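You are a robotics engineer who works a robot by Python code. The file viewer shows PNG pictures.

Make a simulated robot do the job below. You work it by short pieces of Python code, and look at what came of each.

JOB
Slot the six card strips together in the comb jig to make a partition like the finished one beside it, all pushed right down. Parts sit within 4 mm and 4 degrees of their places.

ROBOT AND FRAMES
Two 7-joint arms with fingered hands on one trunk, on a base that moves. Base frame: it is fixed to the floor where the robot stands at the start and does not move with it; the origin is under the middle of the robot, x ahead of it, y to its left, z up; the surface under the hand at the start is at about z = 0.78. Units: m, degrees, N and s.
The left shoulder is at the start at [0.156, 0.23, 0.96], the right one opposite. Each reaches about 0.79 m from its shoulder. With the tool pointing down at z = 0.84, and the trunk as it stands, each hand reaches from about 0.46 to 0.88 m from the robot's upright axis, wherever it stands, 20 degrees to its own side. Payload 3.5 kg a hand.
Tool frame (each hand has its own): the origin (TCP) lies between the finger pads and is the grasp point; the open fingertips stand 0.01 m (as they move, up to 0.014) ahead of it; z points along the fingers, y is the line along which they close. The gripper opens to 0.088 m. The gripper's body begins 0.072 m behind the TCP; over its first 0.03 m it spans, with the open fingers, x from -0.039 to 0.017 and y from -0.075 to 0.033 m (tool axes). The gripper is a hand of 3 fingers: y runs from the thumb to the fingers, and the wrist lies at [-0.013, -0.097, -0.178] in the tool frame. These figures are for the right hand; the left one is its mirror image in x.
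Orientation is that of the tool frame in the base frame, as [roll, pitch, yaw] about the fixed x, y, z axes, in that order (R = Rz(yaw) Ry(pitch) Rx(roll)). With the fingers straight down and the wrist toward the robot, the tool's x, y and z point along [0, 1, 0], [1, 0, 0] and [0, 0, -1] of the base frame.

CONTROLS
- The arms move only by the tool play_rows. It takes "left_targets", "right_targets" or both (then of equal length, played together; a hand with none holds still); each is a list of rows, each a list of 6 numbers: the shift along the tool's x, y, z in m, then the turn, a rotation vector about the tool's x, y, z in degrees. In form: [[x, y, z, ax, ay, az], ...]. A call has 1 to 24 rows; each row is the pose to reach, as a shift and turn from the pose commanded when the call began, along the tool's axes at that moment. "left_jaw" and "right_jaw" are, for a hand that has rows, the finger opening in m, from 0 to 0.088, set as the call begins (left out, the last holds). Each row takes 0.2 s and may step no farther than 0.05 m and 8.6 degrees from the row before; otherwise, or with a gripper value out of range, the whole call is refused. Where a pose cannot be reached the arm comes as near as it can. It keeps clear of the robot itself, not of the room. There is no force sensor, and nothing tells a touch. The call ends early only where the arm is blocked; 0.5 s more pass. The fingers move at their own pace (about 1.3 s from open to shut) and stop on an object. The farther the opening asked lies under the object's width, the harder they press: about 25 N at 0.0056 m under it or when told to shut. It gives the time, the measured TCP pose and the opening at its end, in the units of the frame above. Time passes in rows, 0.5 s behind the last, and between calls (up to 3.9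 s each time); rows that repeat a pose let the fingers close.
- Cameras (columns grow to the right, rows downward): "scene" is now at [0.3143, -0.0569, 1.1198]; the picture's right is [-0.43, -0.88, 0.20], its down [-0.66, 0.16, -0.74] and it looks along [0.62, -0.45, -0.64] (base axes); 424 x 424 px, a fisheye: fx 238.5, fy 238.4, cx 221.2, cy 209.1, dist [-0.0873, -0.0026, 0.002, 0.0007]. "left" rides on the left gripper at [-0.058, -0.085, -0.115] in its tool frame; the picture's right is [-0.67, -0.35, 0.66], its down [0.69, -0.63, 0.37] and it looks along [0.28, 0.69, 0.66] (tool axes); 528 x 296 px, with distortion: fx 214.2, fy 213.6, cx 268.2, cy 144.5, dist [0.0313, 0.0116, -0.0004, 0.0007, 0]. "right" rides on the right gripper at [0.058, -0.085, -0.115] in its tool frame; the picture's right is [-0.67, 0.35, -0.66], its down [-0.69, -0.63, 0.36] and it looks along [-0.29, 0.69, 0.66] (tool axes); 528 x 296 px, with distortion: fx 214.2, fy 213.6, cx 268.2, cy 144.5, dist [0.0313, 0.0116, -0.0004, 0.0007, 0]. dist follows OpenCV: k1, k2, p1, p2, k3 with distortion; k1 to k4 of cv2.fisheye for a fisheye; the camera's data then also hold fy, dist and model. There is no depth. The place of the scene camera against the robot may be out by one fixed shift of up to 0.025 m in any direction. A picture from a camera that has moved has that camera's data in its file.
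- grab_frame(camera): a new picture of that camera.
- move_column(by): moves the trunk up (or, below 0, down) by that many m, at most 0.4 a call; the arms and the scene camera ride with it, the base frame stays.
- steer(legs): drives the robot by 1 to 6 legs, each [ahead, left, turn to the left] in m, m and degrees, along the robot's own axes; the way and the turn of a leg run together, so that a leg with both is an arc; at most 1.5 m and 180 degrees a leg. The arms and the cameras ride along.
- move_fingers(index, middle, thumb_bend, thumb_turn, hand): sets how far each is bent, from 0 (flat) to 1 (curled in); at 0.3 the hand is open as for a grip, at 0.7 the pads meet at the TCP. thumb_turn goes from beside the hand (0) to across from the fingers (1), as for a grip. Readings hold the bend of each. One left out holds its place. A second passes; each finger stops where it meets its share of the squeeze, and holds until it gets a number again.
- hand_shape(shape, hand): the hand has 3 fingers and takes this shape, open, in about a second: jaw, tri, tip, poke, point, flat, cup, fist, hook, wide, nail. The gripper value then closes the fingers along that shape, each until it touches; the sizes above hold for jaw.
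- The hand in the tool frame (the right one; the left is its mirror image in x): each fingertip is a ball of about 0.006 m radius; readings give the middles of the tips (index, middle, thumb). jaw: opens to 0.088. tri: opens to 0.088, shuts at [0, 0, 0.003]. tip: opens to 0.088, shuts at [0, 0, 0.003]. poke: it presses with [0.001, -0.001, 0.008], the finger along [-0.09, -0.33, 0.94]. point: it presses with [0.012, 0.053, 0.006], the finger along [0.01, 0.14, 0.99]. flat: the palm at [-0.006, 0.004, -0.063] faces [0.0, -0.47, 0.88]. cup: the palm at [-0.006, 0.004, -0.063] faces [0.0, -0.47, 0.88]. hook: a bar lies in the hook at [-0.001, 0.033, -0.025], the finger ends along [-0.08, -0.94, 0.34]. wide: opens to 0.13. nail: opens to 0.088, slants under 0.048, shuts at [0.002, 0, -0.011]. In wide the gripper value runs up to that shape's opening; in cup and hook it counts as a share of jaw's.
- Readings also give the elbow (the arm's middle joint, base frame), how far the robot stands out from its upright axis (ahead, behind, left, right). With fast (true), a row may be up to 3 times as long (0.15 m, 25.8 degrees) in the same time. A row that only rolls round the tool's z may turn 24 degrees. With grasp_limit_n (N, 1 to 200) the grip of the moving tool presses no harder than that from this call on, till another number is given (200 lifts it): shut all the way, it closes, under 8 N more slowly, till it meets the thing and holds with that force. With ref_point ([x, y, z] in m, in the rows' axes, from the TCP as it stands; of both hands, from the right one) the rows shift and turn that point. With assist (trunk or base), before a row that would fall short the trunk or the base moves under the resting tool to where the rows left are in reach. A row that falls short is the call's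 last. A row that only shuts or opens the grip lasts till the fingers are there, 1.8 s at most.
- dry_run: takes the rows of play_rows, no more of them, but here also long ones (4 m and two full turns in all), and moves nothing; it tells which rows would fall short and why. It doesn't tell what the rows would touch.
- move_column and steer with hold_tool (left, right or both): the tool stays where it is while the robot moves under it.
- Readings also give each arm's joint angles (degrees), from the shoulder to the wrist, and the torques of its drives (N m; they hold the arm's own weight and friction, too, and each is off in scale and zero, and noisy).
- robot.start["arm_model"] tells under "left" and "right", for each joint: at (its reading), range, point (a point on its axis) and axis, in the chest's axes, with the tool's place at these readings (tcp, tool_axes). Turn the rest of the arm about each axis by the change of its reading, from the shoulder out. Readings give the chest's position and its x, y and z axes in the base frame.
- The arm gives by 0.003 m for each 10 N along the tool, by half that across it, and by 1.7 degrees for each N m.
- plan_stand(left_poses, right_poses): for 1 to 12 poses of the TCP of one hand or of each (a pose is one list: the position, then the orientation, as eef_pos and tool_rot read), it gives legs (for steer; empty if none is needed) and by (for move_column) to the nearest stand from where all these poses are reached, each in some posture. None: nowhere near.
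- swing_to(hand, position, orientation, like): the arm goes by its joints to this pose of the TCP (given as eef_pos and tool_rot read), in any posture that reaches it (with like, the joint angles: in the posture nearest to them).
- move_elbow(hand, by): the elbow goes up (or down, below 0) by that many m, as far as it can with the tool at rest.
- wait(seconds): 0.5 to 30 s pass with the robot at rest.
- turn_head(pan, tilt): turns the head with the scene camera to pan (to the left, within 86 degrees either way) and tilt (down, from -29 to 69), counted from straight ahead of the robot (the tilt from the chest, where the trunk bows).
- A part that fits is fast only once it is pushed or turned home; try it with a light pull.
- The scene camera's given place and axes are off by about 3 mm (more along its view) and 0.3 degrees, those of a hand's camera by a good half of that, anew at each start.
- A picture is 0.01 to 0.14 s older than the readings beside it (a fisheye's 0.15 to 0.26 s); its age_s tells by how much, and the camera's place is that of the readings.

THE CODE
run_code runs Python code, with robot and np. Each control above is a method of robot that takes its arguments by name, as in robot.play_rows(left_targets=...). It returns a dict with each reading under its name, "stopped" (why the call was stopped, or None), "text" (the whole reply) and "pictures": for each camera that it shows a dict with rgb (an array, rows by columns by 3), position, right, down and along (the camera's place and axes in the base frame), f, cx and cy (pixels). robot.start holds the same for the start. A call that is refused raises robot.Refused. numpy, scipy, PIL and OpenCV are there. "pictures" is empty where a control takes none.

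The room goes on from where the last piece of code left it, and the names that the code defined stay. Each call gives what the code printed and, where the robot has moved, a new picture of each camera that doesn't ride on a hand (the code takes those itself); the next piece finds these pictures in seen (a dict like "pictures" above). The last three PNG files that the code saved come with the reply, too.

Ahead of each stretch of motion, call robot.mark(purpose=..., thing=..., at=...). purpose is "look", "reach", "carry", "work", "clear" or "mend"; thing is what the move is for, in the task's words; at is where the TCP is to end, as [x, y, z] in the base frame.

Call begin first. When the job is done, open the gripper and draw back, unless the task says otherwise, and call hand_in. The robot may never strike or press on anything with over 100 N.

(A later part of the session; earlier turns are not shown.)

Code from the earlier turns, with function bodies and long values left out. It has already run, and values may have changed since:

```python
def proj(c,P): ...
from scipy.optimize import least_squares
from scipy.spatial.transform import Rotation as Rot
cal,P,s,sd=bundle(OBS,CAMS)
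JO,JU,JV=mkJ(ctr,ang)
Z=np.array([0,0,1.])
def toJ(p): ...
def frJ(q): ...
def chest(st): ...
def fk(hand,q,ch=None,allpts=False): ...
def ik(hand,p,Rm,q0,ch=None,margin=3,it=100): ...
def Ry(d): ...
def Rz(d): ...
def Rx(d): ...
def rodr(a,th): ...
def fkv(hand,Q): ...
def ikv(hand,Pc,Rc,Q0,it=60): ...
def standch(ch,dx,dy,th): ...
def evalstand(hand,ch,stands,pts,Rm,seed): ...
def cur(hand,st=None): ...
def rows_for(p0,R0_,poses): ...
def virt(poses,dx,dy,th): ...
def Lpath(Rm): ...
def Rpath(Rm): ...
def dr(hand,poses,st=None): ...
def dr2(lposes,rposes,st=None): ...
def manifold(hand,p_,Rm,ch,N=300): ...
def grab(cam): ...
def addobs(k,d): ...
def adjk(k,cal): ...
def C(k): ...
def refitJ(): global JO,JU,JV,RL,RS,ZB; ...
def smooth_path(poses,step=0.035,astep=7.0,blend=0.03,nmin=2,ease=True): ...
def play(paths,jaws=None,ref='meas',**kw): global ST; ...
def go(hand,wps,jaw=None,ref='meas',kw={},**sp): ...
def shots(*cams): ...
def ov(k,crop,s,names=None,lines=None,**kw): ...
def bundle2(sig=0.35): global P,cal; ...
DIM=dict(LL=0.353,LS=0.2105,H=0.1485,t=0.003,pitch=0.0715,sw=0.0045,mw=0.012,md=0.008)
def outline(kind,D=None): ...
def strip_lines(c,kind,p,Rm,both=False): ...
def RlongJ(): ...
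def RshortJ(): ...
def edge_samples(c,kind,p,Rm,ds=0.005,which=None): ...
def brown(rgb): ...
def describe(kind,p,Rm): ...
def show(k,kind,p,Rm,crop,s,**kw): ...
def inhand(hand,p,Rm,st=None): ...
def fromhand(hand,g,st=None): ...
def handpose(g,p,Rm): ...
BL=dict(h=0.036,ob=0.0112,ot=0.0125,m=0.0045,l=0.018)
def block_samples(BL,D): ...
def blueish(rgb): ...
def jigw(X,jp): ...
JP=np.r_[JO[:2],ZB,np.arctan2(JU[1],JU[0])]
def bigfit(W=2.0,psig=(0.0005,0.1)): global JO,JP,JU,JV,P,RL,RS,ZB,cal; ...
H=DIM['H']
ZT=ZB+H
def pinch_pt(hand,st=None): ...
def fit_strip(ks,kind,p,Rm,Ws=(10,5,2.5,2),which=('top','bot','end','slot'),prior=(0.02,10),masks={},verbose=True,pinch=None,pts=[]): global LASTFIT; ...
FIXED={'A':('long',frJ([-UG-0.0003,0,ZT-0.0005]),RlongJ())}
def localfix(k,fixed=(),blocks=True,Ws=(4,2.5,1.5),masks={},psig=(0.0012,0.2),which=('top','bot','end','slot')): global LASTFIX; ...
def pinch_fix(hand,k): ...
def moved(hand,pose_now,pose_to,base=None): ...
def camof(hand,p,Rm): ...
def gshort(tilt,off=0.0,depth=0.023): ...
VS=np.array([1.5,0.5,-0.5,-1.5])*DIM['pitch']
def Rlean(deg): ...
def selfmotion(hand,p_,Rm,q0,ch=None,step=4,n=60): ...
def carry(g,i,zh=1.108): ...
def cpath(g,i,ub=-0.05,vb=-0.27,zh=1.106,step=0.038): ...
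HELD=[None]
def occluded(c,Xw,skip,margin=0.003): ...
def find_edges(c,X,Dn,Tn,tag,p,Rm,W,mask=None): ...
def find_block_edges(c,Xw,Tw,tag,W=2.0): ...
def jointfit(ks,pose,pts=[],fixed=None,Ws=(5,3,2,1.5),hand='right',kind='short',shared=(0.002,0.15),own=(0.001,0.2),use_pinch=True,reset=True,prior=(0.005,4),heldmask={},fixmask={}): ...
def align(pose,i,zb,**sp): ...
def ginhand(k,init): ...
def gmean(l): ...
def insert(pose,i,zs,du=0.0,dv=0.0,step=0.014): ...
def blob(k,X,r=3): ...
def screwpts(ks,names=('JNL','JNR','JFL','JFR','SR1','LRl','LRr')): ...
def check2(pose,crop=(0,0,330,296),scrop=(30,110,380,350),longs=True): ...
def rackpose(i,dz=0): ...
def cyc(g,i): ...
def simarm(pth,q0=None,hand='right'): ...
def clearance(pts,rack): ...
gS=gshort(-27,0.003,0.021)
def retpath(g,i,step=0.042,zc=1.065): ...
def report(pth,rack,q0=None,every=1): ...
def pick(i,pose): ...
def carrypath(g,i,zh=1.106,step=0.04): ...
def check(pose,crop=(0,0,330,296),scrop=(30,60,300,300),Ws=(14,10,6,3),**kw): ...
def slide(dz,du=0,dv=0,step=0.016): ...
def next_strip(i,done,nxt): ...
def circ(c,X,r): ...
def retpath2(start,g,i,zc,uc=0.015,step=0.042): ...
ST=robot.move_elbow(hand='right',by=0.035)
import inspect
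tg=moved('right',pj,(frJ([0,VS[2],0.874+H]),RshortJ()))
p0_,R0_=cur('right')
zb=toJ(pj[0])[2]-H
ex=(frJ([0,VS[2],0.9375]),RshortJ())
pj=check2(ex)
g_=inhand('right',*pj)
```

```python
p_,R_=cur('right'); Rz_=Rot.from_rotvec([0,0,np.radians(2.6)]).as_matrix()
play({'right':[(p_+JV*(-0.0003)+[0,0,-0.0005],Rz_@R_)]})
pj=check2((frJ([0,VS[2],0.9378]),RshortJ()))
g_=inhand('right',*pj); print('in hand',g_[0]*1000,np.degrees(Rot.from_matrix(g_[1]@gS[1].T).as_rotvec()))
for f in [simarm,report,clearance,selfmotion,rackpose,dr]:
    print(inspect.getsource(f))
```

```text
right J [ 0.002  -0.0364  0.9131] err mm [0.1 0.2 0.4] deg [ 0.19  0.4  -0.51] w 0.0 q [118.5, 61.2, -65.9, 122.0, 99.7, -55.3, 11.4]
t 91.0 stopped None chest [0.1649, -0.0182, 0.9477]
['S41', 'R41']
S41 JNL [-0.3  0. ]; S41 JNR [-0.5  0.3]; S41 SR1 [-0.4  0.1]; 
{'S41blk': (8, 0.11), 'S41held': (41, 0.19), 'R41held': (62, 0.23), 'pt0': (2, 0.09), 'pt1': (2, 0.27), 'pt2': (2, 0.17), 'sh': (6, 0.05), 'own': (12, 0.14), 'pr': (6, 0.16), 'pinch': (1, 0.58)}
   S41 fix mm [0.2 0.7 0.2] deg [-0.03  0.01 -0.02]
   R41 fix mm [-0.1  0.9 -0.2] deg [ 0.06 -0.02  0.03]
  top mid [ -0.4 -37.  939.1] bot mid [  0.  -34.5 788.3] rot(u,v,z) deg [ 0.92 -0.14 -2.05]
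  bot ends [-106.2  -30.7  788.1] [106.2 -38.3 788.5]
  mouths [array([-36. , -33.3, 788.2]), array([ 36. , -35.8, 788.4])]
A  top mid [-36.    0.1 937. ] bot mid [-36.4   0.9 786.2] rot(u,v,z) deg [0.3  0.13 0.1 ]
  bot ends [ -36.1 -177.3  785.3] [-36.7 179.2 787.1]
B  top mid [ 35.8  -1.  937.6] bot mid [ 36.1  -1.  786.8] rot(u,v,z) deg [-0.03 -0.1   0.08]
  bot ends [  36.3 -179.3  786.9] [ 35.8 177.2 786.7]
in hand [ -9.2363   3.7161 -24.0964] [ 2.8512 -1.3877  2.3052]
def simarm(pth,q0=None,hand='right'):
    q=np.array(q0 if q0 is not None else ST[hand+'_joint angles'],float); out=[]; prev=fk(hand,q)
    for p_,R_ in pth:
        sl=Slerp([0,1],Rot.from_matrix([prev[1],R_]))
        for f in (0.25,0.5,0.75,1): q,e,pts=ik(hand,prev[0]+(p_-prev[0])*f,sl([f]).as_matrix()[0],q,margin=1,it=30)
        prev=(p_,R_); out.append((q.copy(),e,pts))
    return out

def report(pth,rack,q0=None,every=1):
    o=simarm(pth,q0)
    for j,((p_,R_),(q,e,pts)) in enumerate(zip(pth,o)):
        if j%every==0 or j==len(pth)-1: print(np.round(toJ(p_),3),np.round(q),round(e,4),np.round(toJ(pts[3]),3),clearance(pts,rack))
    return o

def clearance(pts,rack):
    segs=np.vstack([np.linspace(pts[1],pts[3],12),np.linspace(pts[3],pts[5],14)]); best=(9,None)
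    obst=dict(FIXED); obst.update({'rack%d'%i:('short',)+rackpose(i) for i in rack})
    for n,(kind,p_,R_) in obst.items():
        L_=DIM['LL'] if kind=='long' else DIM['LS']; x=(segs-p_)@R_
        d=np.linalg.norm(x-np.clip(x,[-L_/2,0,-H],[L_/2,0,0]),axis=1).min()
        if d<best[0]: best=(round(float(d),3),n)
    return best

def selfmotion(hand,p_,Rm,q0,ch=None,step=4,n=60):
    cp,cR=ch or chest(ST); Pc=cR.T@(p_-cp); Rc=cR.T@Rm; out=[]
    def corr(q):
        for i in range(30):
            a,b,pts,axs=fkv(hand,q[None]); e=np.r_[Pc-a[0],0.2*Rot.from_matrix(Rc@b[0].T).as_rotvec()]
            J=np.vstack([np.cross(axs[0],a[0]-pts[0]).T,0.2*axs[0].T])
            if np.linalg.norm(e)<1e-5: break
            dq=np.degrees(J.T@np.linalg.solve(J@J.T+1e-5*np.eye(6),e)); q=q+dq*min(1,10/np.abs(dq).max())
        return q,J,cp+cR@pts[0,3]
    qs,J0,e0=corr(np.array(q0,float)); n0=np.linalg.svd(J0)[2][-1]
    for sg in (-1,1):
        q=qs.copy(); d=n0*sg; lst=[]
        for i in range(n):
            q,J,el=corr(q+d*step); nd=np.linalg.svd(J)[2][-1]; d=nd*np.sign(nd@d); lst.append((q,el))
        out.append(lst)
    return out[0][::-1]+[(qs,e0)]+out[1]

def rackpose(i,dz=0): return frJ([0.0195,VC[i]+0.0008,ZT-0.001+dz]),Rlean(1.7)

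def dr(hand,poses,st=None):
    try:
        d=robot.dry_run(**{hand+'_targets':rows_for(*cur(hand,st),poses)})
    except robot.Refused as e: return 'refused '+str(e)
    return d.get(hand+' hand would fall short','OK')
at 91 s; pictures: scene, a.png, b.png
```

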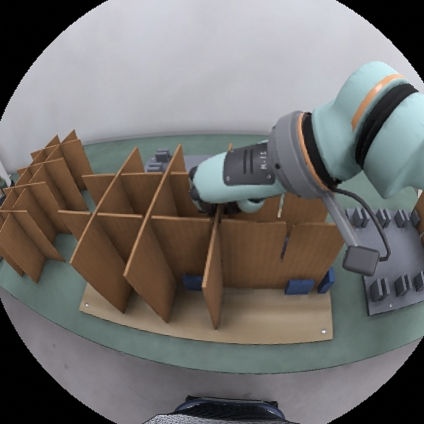

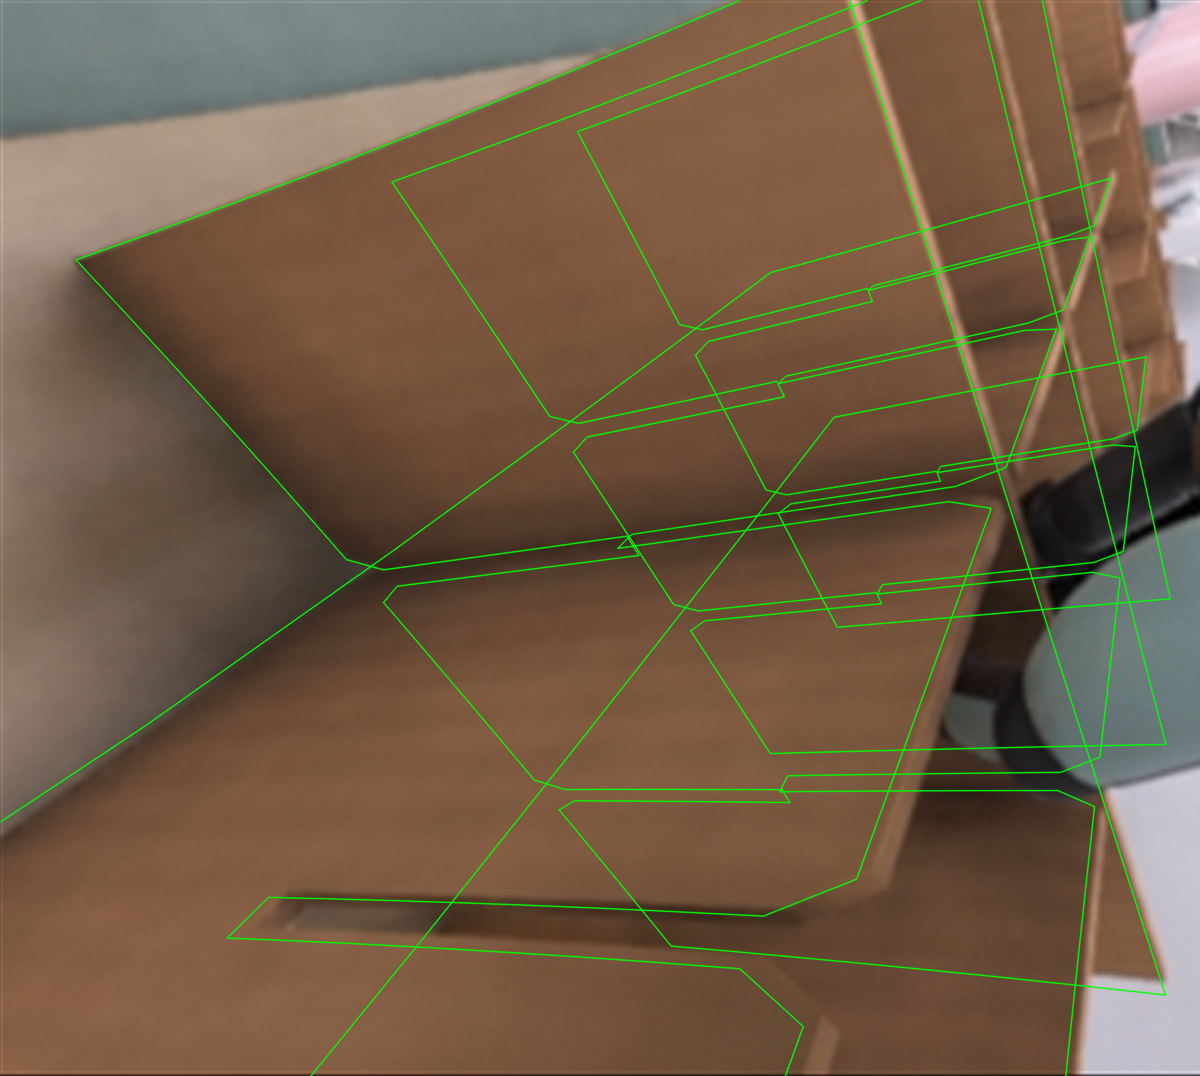

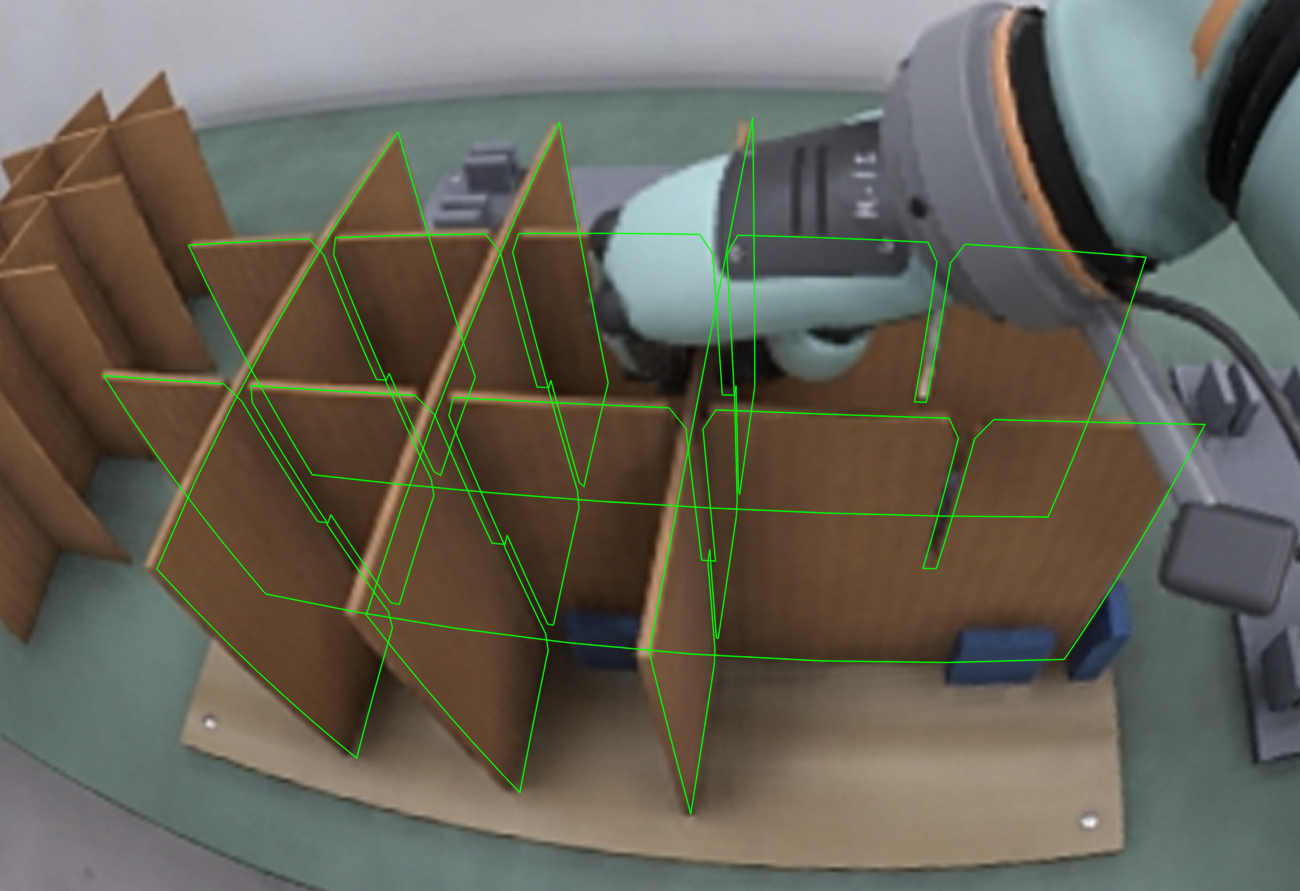

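```python
FIXED['c3']=('short',frJ([0,VS[2],ZT-0.001]),RshortJ())
pth=retpath(gS,3); print(len(pth),dr('right',pth))
o=report(pth,[3],every=2)
full=pth[::2]+[pth[-1]]+cyc(gS,3)
print(len(full),dr('right',full))
pc=smooth_path([pth[-1]]+cyc(gS,3),step=0.04)
o2=report(pc,[],q0=o[-1][0],every=2)
```

```text
16 OK
[ 0.001 -0.036  0.935] [121.  61. -65. 119. 105. -57.   9.] 0.0001 [-0.102 -0.442  1.036] (0.102, 'rack3')
[-0.001 -0.038  1.012] [129.  61. -62. 112. 119. -64.   6.] 0.0 [-0.112 -0.433  1.073] (0.141, 'rack3')
[-0.001 -0.089  1.055] [132.  68. -59. 108. 132. -74.   1.] 0.0002 [-0.136 -0.458  1.088] (0.156, 'rack3')
[ 0.006 -0.165  1.065] [129.  78. -56. 107. 142. -80.  -8.] 0.0001 [-0.17  -0.502  1.077] (0.164, 'rack3')
[ 0.014 -0.242  1.061] [123.  89. -54. 105. 151. -84. -20.] 0.0001 [-0.21  -0.539  1.06 ] (0.182, 'rack3')
[ 0.018 -0.315  1.034] [115.  99. -53. 104. 159. -85. -34.] 0.0002 [-0.257 -0.566  1.046] (0.192, 'rack3')
[ 0.02  -0.388  1.004] [ 70. 101. -11.  97. 163. -94. -41.] 0.0 [-0.278 -0.582  1.009] (0.181, 'rack3')
[ 0.022 -0.453  0.977] [  50.   93.   12.   89.  163. -108.  -41.] 0.0002 [-0.277 -0.59   0.966] (0.174, 'rack3')
[ 0.022 -0.466  0.972] [  49.   92.   14.   87.  163. -111.  -41.] 0.0001 [-0.275 -0.59   0.957] (0.174, 'rack3')
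14 OK
[ 0.022 -0.466  0.95 ] [  44.   89.   18.   89.  160. -110.  -41.] 0.0001 [-0.278 -0.591  0.939] (0.351, 'A')
[ 0.022 -0.46   0.961] [  46.   90.   16.   89.  161. -110.  -41.] 0.0 [-0.277 -0.591  0.948] (0.35, 'A')
[ 0.018 -0.396  1.004] [  64.   93.    2.   96.  160. -103.  -33.] 0.0 [-0.261 -0.583  0.978] (0.345, 'A')
[ 0.013 -0.328  1.046] [  88.   88.  -13.  100.  156. -103.  -19.] 0.0 [-0.218 -0.563  0.996] (0.338, 'A')
[ 0.008 -0.26   1.085] [ 106.   79.  -23.  100.  151. -104.   -5.] 0.0002 [-0.171 -0.528  1.02 ] (0.324, 'A')
[ 0.006 -0.182  1.088] [ 114.   69.  -29.  103.  142. -100.    4.] 0.0002 [-0.132 -0.486  1.033] (0.298, 'A')
[ 0.003 -0.112  1.075] [118.  60. -35. 105. 132. -96.  11.] 0.0001 [-0.103 -0.444  1.038] (0.256, 'A')
[ 0.003 -0.107  1.   ] [107.  60. -34. 116. 122. -89.  11.] 0.0002 [-0.101 -0.46   0.99 ] (0.206, 'A')
[ 0.003 -0.107  0.928] [ 95.  60. -34. 124. 111. -83.   9.] 0.0001 [-0.107 -0.473  0.941] (0.15, 'A')
[ 0.003 -0.107  0.914] [ 93.  60. -34. 125. 109. -82.   9.] 0.0 [-0.109 -0.475  0.931] (0.138, 'A')
at 91 s; pictures: scene
```

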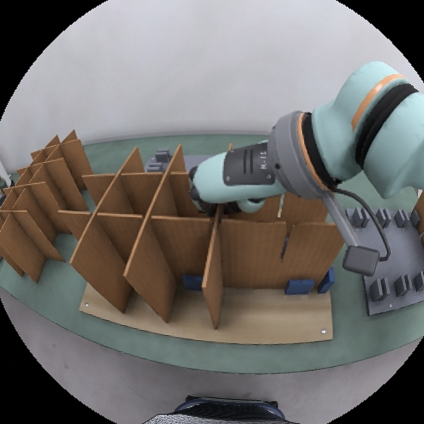

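```python
d=robot.dry_run(right_targets=rows_for(*cur('right'),pth)); print(d['text'])
ext=pth+[handpose(gS,*rackpose(3,0.025)),handpose(gS,*rackpose(3,0.0))]+cyc(gS,3)[1:]
print(len(ext))
d=robot.dry_run(right_targets=rows_for(*cur('right'),ext)); print(d['text'])
```

```text
every row is in reach
right fingertips at the last pose, as now bent (base frame): [[0.541, -0.465, 0.966], [0.555, -0.466, 0.973], [0.545, -0.475, 0.969]]
22
every row is in reach
right fingertips at the last pose, as now bent (base frame): [[0.564, -0.107, 0.908], [0.577, -0.108, 0.915], [0.567, -0.117, 0.91]]
at 91 s; pictures: scene
```

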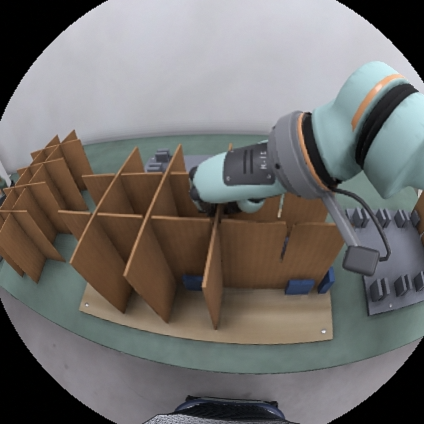

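```python
c4=next_strip(3,'third short card strip','fourth short card strip')
print(ST['right_joint angles'], toJ(ST['right_elbow']))
```

```text
right J [ 0.0025 -0.0364  0.9114] err mm [ 0.5 -0.  -1.7] deg [-0.09  0.   -0.04] w 0.0284 q [118.3, 61.2, -66.0, 122.2, 99.4, -55.3, 11.4]
t 92.6 stopped None chest [0.1653, -0.0181, 0.9476]
right J [ 0.0226 -0.4658  0.9724] err mm [ 0.1 -0.   0.5] deg [-0.05 -0.06  0.39] w 0.0285 q [47.1, 93.3, 15.5, 87.7, 164.4, -110.9, -41.2]
t 97.2 stopped None chest [0.1661, -0.0171, 0.9462]
elbow [-0.2779 -0.5923  0.9627]
['S42', 'R42']
R42 {'slot': (21, 0.26), 'bot': (17, -0.02), 'end': (48, 0.0), 'top': (35, -0.03)} mad 0.09 | 
  top mid [  18.9 -465.3  936.9] bot mid [  19.1 -470.3  786.2] rot(u,v,z) deg [-1.92 -0.08 -0.14]
  bot ends [ -87.1 -470.1  786. ] [ 125.4 -470.6  786.3]
[47.1, 93.3, 15.5, 87.7, 164.4, -110.9, -41.2] [-0.2779 -0.5923  0.9627]
at 97 s; pictures: scene, a.png, b.png
```

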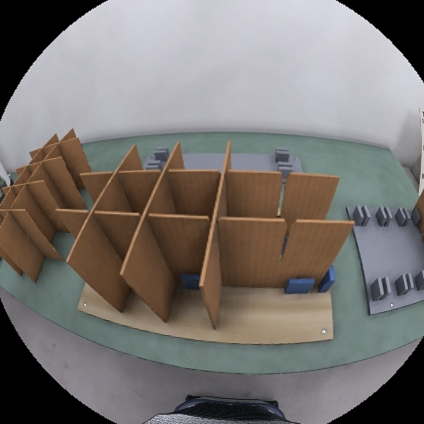

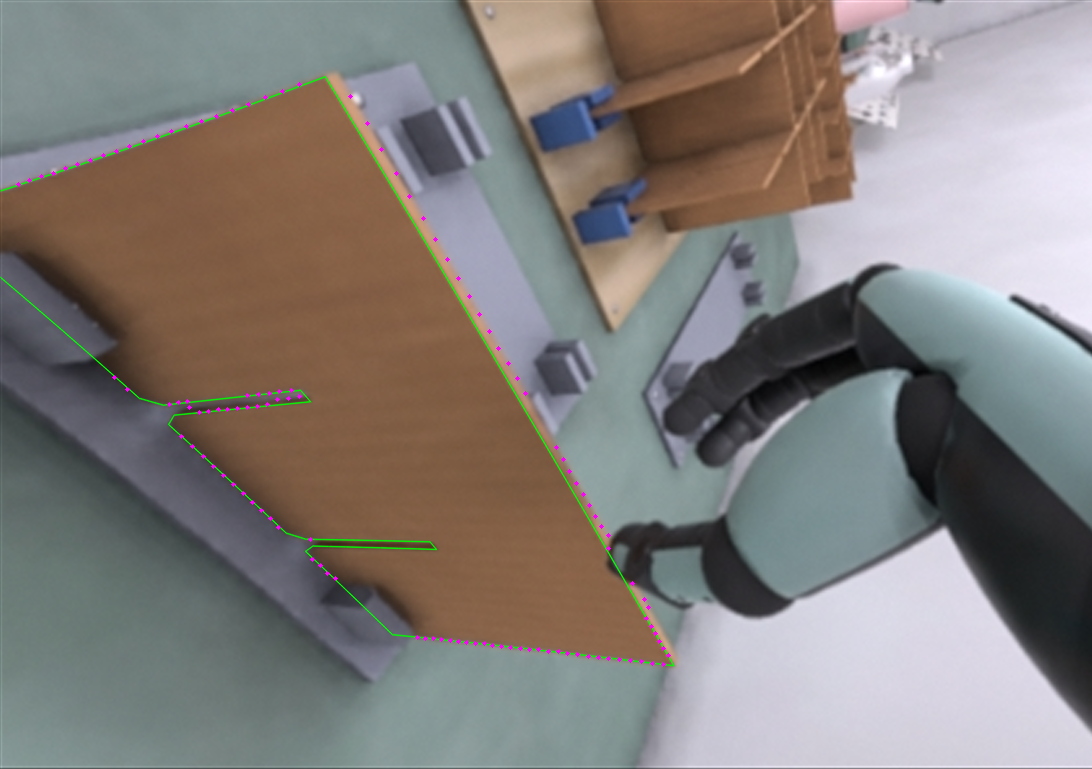

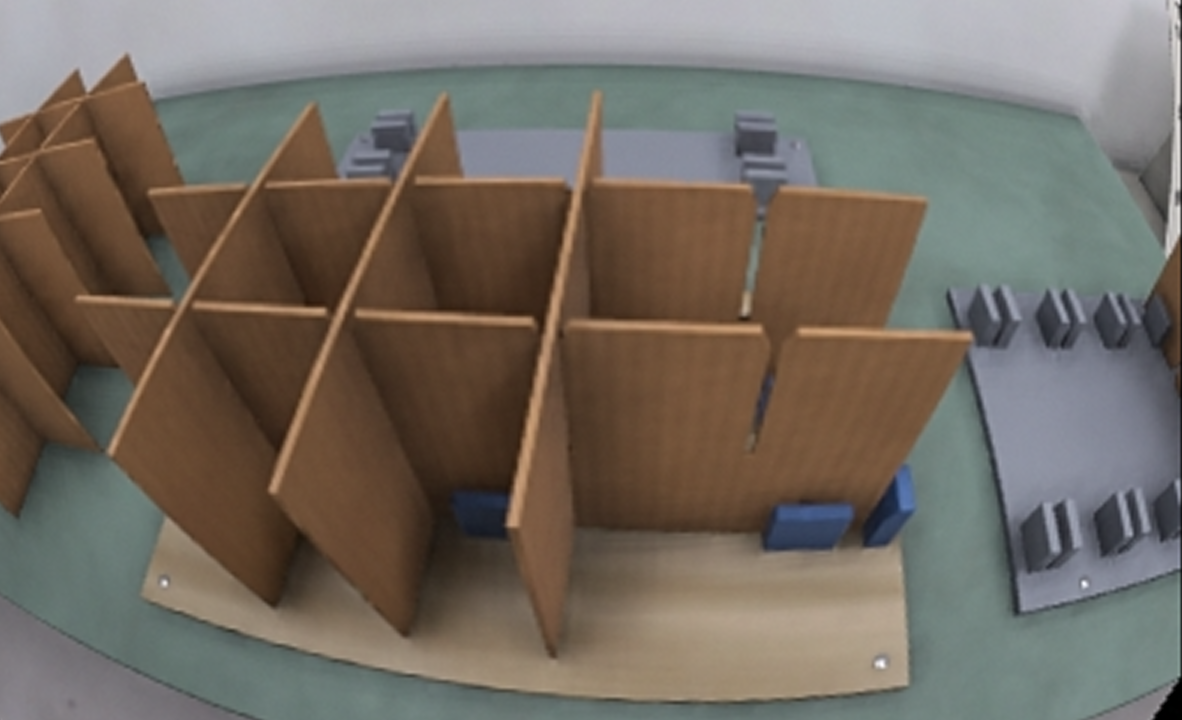

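```python
gC=pick(3,c4)
print(gC[0]*1000, np.degrees(Rot.from_matrix(gC[1]@gS[1].T).as_rotvec()))
```

```text
right J [ 0.0218 -0.4641  0.9152] err mm [-0.1  1.2 -0.7] deg [ 0.38  0.13 -0.19] w 0.0285 q [36.4, 84.7, 23.9, 93.9, 156.3, -108.2, -42.7]
t 98.5 stopped None chest [0.1662, -0.0171, 0.9462]
right J [ 0.0218 -0.464   0.9153] err mm [-0.   0.1  0.1] deg [0. 0. 0.] w 0.0001 q [36.4, 84.8, 23.9, 93.9, 156.3, -108.2, -42.6]
t 100.3 stopped None chest [0.1662, -0.0171, 0.9462]
[[0.0054, 0.0019, 0.0029], [-0.0086, 0.0033, 0.0024], [-0.0001, -0.0066, 0.0018]] [0.7, 0.71, 0.68, 1.0]
['R43']
R43 {'slot': (27, 0.12), 'bot': (18, 0.12), 'end': (53, -0.04), 'top': (25, 0.01)} mad 0.11 | pinch off 1.2 mm
  top mid [  19.1 -466.4  938.2] bot mid [  20.2 -470.2  787.4] rot(u,v,z) deg [-1.44 -0.42  0.16]
  bot ends [ -86.  -470.5  786.7] [ 126.5 -469.9  788.2]
[ -7.9609  -0.0978 -21.7224] [ 0.4253 -0.0922 -0.446 ]
at 100 s; pictures: scene, a.png
```

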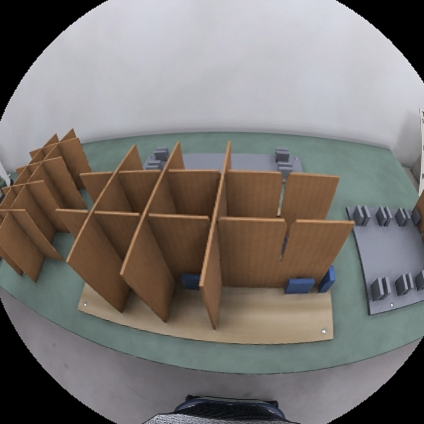

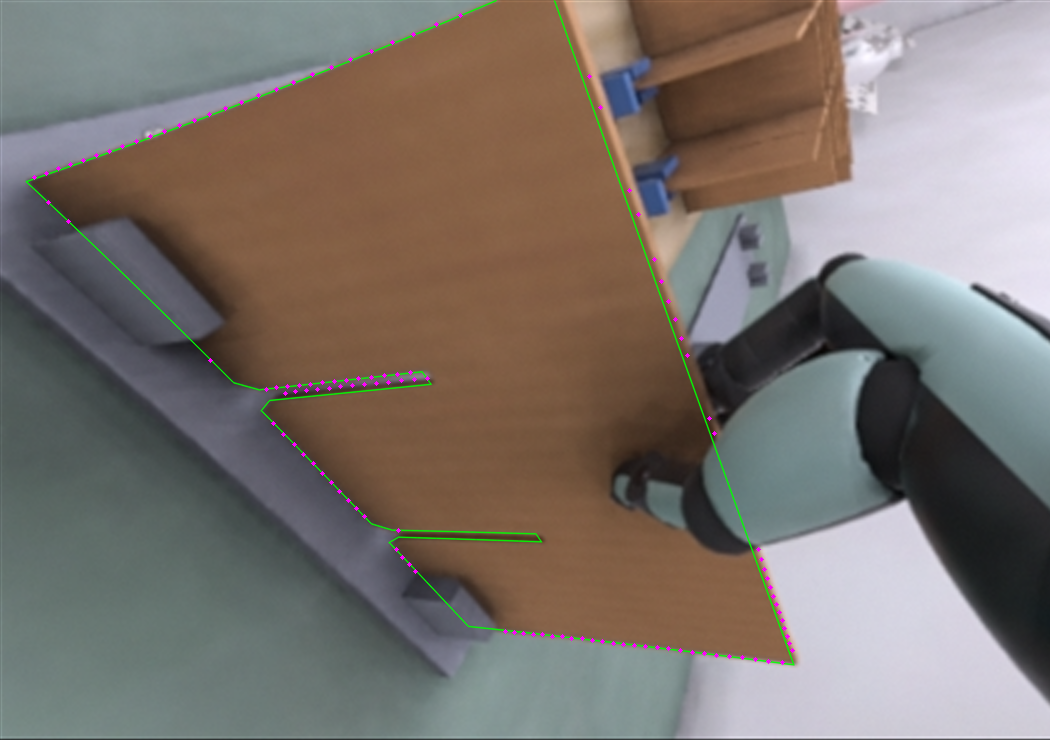

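```python
def survey(k,names):
    HELD[0]=None
    # camera fix from the jig's screws and blocks only
    cal['pic'][k]=np.r_[JV*0.001,0,0,0]
    pts=screwpts([k])
    for W in (4,2.5,1.5):
        c=C(k); Xb,Tb,tb=block_samples(BL,DIM); Xw=jigw(Xb,JP); f=find_block_edges(c,Xw,Tb@Rz(np.degrees(JP[3])).T,tb,W)
        Xs=Xw[[a[0] for a in f]]; qs=np.array([a[1] for a in f]); ns=np.array([a[2] for a in f])
        def res(x):
            cc=dict(cal); cc['pic']={k:x}; c_=adjk(k,cc)
            return np.concatenate([((proj(c_,Xs)-qs)*ns).sum(1)/0.8]+[(proj(c_,X)[0]-uv)/0.3 for _,X,uv in pts]+[x[:3]/0.0015,x[3:]/np.radians(0.2)])
        s=least_squares(res,cal['pic'][k],loss='cauchy',f_scale=2,x_scale=1e-3); cal['pic'][k]=s.x
    print(k,'fix',np.round(np.array([JU,JV,Z])@s.x[:3]*1000,1),np.round(np.degrees(np.array([JU,JV,Z])@s.x[3:]),2))
    out={}
    for n in names:
        kd=FIXED[n][0]; q=fit_strip([k],kd,*FIXED[n][1:],Ws=(5,3,2),prior=(0.0015,1.5),verbose=False); print(n,end=''); describe(kd,*q); out[n]=(kd,)+q
    return out
sur=survey('S42',['A','B','c1','c2','c3'])
pth=carrypath(gC,3); d=dr('right',pth); print(len(pth),d)
o=report(pth,[],every=3)
if d=='OK':
    robot.mark(purpose='carry',thing='fourth short card strip',at=[float(x) for x in handpose(gC,frJ([0,VS[3],ZT]),RshortJ())[0]])
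    play({'right':pth}); print(toJ(ST['right_elbow']))
    pj=check(fromhand('right',gC),scrop=(130,40,424,300))
```

```text
S42 JNL [-0.4  0.5]; S42 JNR [-0.7  0.5]; S42 SR1 [-0.3 -0. ]; 
S42 fix [0.3 0.1 0. ] [ 0.03 -0.01 -0.08]
A  top mid [-36.   -0.1 937.2] bot mid [-36.3   0.7 786.4] rot(u,v,z) deg [0.3  0.12 0.11]
  bot ends [ -36.  -177.5  785.5] [-36.7 178.9 787.3]
B  top mid [ 35.5  -1.3 934.9] bot mid [ 36.6  -1.1 784.1] rot(u,v,z) deg [ 0.06 -0.42 -0.07]
  bot ends [  36.4 -179.3  783.9] [ 36.8 177.1 784.3]
c1  top mid [  1.8 110.8 933.6] bot mid [  0.2 108.3 782.8] rot(u,v,z) deg [-0.98  0.59 -1.63]
  bot ends [-106.   111.3  783.9] [106.4 105.3 781.7]
c2  top mid [ -1.4  35.7 938.3] bot mid [ -2.3  33.5 787.6] rot(u,v,z) deg [-0.84  0.34 -0.79]
  bot ends [-108.5   35.   788.2] [104.   32.  786.9]
c3  top mid [ -0.1 -36.3 936.5] bot mid [  0.9 -33.6 785.8] rot(u,v,z) deg [ 1.03 -0.35 -1.63]
  bot ends [-105.3  -30.6  785.1] [107.1 -36.6 786.4]
13 OK
[ 0.022 -0.464  0.936] [  41.   88.   20.   91.  159. -109.  -43.] 0.0001 [-0.282 -0.592  0.929] (0.351, 'A')
[ 0.017 -0.388  1.007] [  65.   95.   -0.   97.  161. -101.  -33.] 0.0 [-0.262 -0.582  0.983] (0.343, 'A')
[ 0.011 -0.292  1.067] [  99.   84.  -19.  101.  154. -103.  -11.] 0.0002 [-0.194 -0.546  1.007] (0.33, 'A')
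[ 0.004 -0.186  1.09 ] [ 115.   70.  -30.  103.  143. -100.    4.] 0.0001 [-0.136 -0.49   1.033] (0.302, 'A')
[ 0.003 -0.105  1.083] [121.  59. -36. 103. 132. -96.  11.] 0.0 [-0.102 -0.437  1.045] (0.257, 'A')
right J [ 0.0018 -0.1038  1.0806] err mm [-0.9  1.  -2.6] deg [-0.36  0.06  0.08] w 0.0001 q [122.0, 59.9, -36.5, 104.2, 132.6, -95.6, 12.3]
t 104.0 stopped None chest [0.1694, -0.0171, 0.9459]
[-0.1064 -0.4392  1.0505]
['S44', 'R44']
S44 JNL [-0.4  0.4]; S44 JNR [-0.4  0.3]; S44 SR1 [-0.5 -0. ]; 
{'S44blk': (10, 0.87), 'S44A': (93, 0.26), 'S44B': (62, 0.69), 'S44c1': (83, 0.3), 'S44c2': (72, 0.75), 'S44c3': (24, 0.77), 'S44held': (73, 0.21), 'R44blk': (4, 1.75), 'R44A': (19, 0.21), 'R44B': (24, 0.27), 'R44c3': (11, 0.2), 'R44held': (99, 0.23), 'pt0': (2, 0.66), 'pt1': (2, 0.99), 'pt2': (2, 1.4), 'sh': (6, 0.32), 'own': (12, 0.16), 'pr': (6, 0.08), 'pinch': (1, 1.97)}
   S44 fix mm [ 1.5 -0.4 -0.5] deg [0.03 0.04 0.02]
   R44 fix mm [ 1.6 -0.7 -0.6] deg [-0.06 -0.04  0.54]
  top mid [   0.6 -107.3 1103.6] bot mid [   2.7 -105.2  952.8] rot(u,v,z) deg [ 0.78 -0.83  2.36]
  bot ends [-103.5 -109.5  951.3] [ 108.8 -100.8  954.4]
  mouths [array([ -33.3, -106.7,  952.3]), array([  38.6, -103.7,  953.4])]
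in hand [ -9.3299  -0.6183 -21.2996] [-1.64   -0.7332 -2.0577]
at 104 s; pictures: scene, a.png, b.png
```

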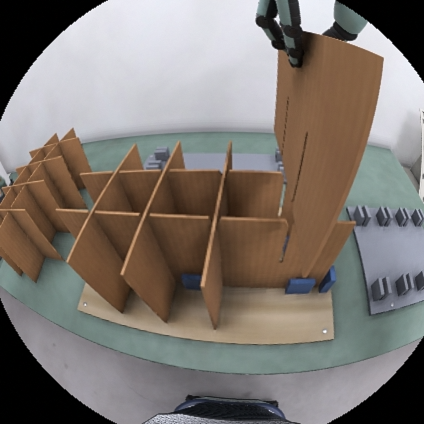

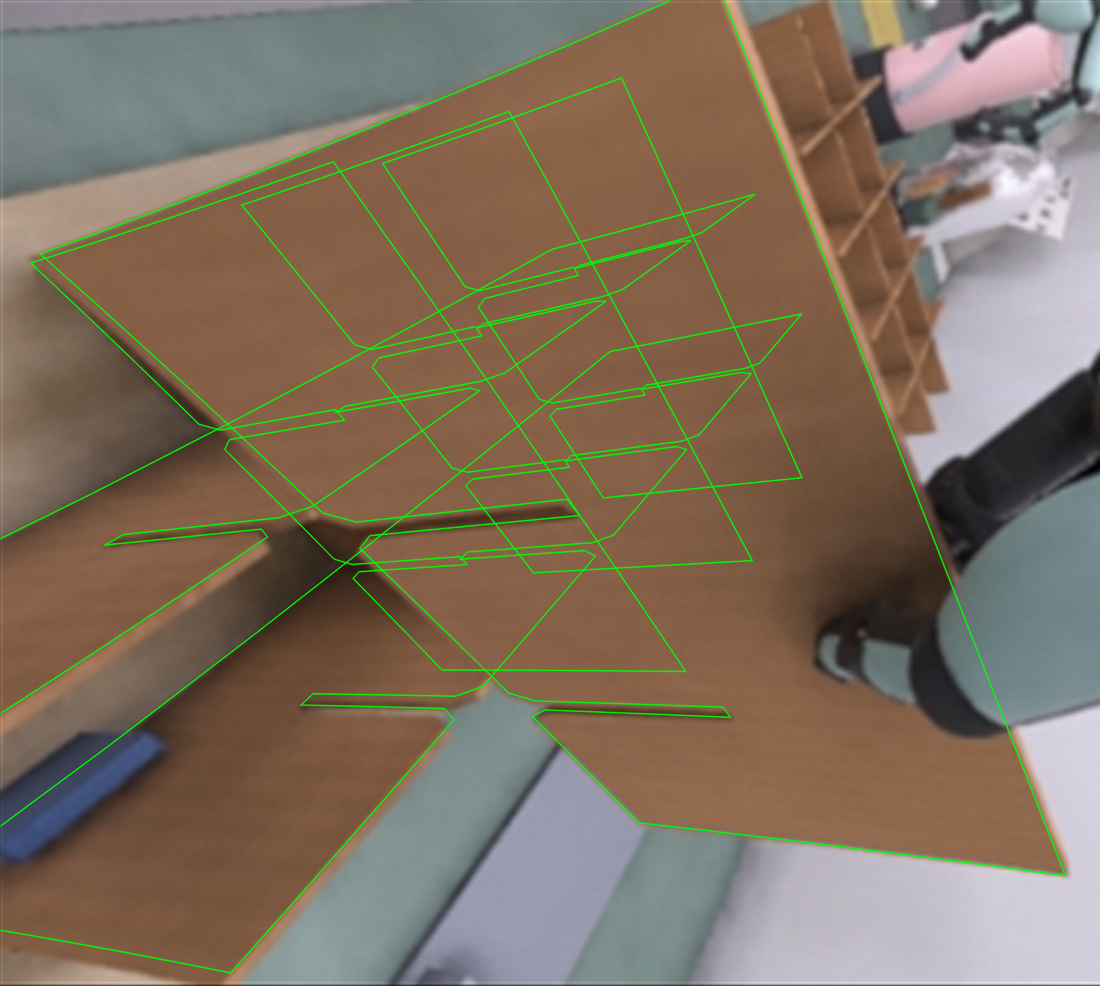

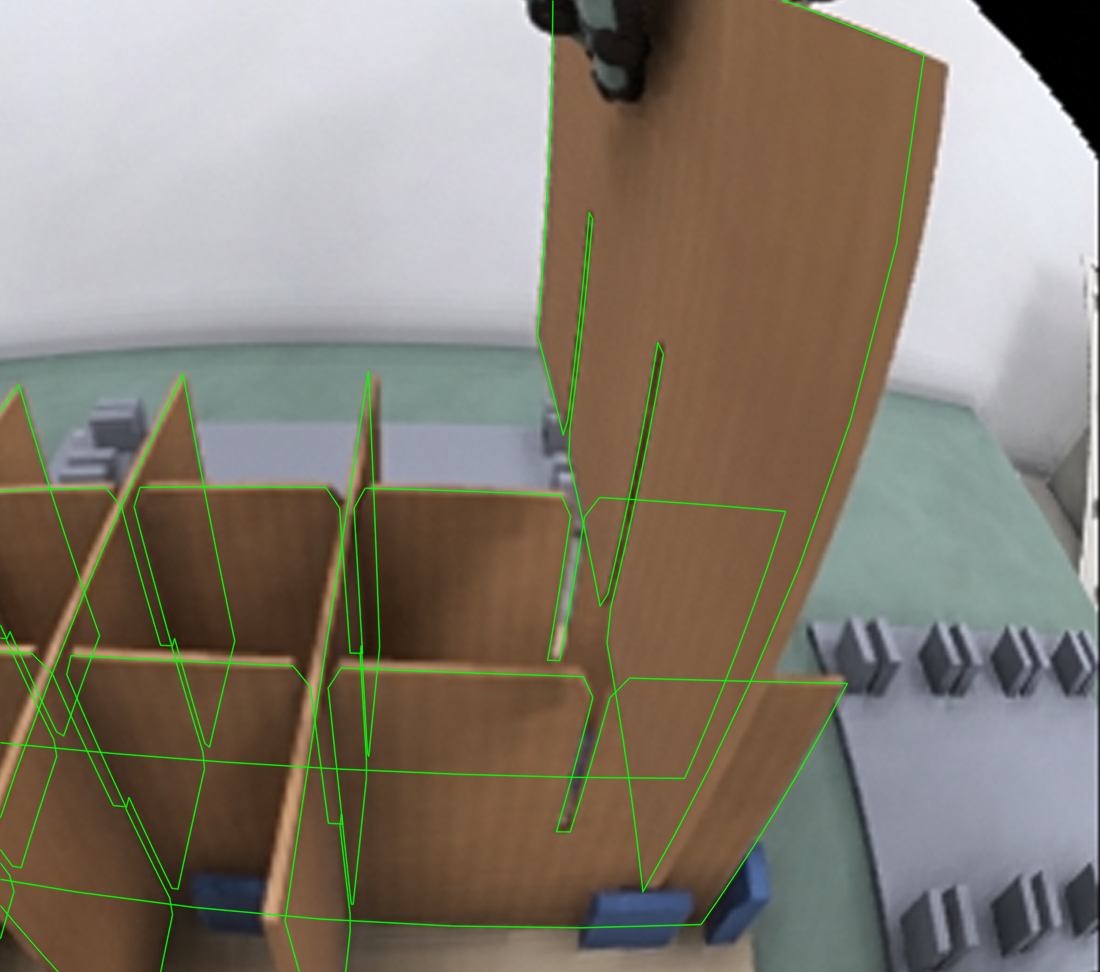

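```python
ex=align(pj,3,ZT+0.003,step=0.006,astep=1.3)
pj=check(ex,scrop=(130,40,424,300))
```

```text
right J [ 0.0022 -0.1052  1.0709] err mm [ 1.1 -0.3  1.3] deg [ 0.09 -0.19  0.  ] w 0.0001 q [121.7, 60.5, -37.8, 106.3, 130.9, -95.1, 15.1]
t 105.1 stopped None chest [0.1694, -0.0171, 0.9459]
[[0.0055, 0.0012, 0.003], [-0.0109, 0.0022, 0.0013], [0.0008, -0.0086, 0.0017]] [10.19, 2.25, 4.38, -2.03, -0.16, 0.26, -0.06]
['S45', 'R45']
S45 JNL [-0.4  0.4]; S45 JNR [-0.4  0.3]; S45 SR1 [-0.5 -0.1]; 
{'S45blk': (8, 0.88), 'S45A': (84, 0.25), 'S45B': (51, 0.48), 'S45c1': (82, 0.27), 'S45c2': (71, 0.64), 'S45c3': (32, 1.06), 'S45held': (41, 0.57), 'R45blk': (6, 1.03), 'R45A': (23, 0.31), 'R45B': (42, 0.16), 'R45c3': (8, 0.07), 'R45held': (94, 0.22), 'pt0': (2, 0.79), 'pt1': (2, 1.36), 'pt2': (2, 2.04), 'sh': (6, 0.47), 'own': (12, 0.36), 'pr': (6, 0.04), 'pinch': (1, 1.06)}
   S45 fix mm [ 1.6 -1.5 -0.6] deg [0.16 0.04 0.14]
   R45 fix mm [ 1.   0.6 -0.1] deg [ 0.13  0.22 -0.09]
  top mid [   0.2 -109.  1093.6] bot mid [  1.6 -96.1 943.3] rot(u,v,z) deg [ 4.91 -0.37 -3.55]
  bot ends [-104.4  -89.5  942.9] [ 107.7 -102.7  943.8]
  mouths [array([-34.3, -93.9, 943.2]), array([ 37.5, -98.4, 943.5])]
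in hand [ -8.4786  -1.3292 -21.4023] [-4.3728 -1.3534  3.2388]
at 105 s; pictures: scene, a.png, b.png
```

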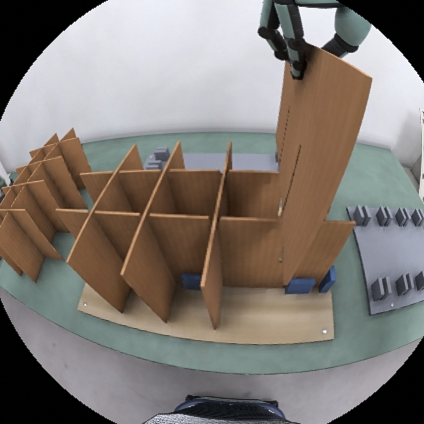

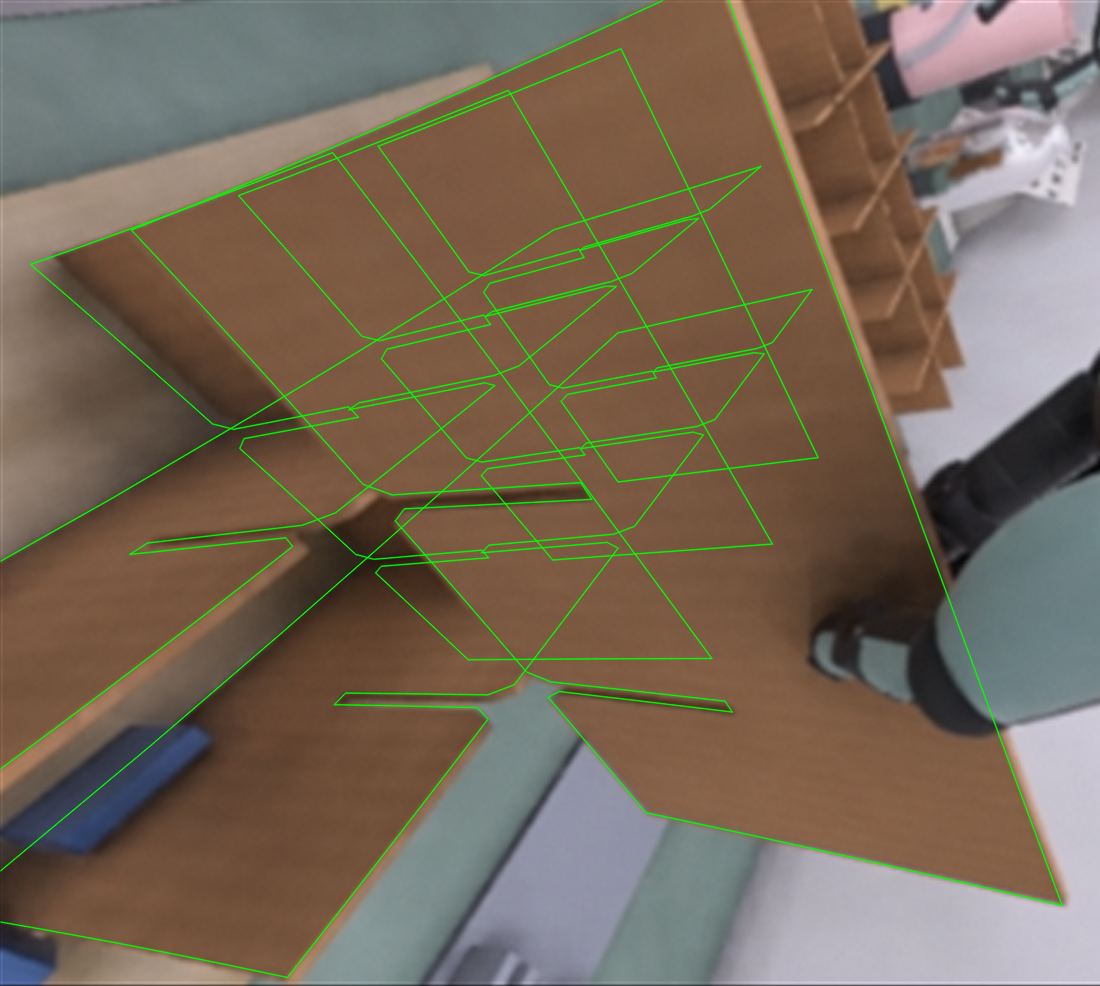

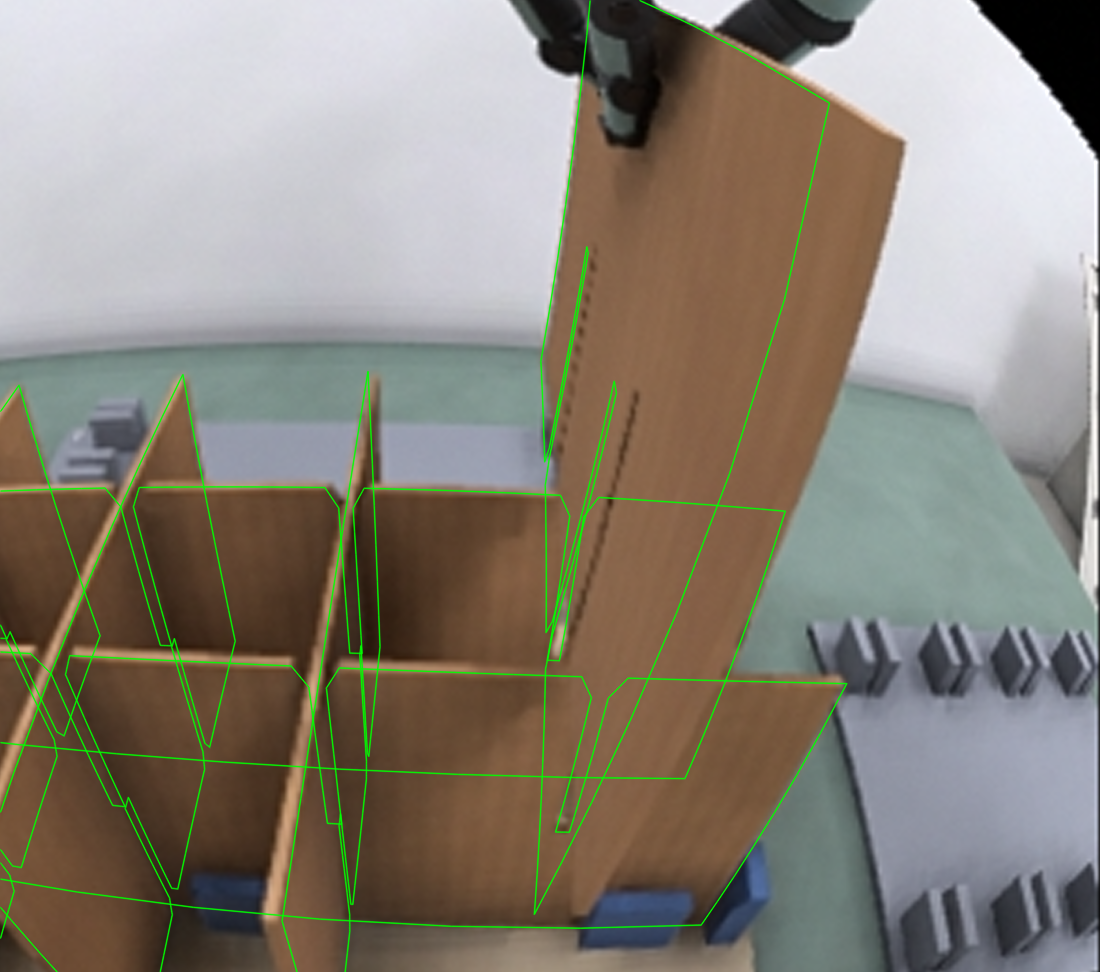

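```python
pj=check(pj,scrop=(130,40,424,300))
print(ST['right_fingertips'], ST['time'])
```

```text
['S46', 'R46']
S46 JNL [-0.4  0.4]; S46 JNR [-0.4  0.3]; S46 SR1 [-0.5 -0.1]; 
{'S46blk': (9, 0.85), 'S46A': (84, 0.25), 'S46B': (50, 0.47), 'S46c1': (82, 0.28), 'S46c2': (70, 0.67), 'S46c3': (29, 1.04), 'S46held': (40, 0.59), 'R46blk': (6, 0.99), 'R46A': (25, 0.27), 'R46B': (42, 0.2), 'R46c3': (8, 0.07), 'R46held': (95, 0.23), 'pt0': (2, 0.81), 'pt1': (2, 1.27), 'pt2': (2, 1.97), 'sh': (6, 0.43), 'own': (12, 0.37), 'pr': (6, 0.05), 'pinch': (1, 1.15)}
   S46 fix mm [ 1.6 -1.5 -0.6] deg [0.16 0.04 0.13]
   R46 fix mm [0.9 0.7 0. ] deg [ 0.13  0.21 -0.11]
  top mid [   0.1 -108.9 1093.6] bot mid [  1.6 -96.  943.4] rot(u,v,z) deg [ 4.92 -0.38 -3.62]
  bot ends [-104.5  -89.3  943. ] [ 107.6 -102.7  943.8]
  mouths [array([-34.4, -93.7, 943.3]), array([ 37.5, -98.3, 943.5])]
in hand [ -8.4059  -1.2458 -21.4746] [-4.355  -1.3737  3.3062]
[[0.0055, 0.0012, 0.003], [-0.0109, 0.0022, 0.0013], [0.0008, -0.0086, 0.0017]] 105.1
at 105 s; pictures: a.png, b.png
```

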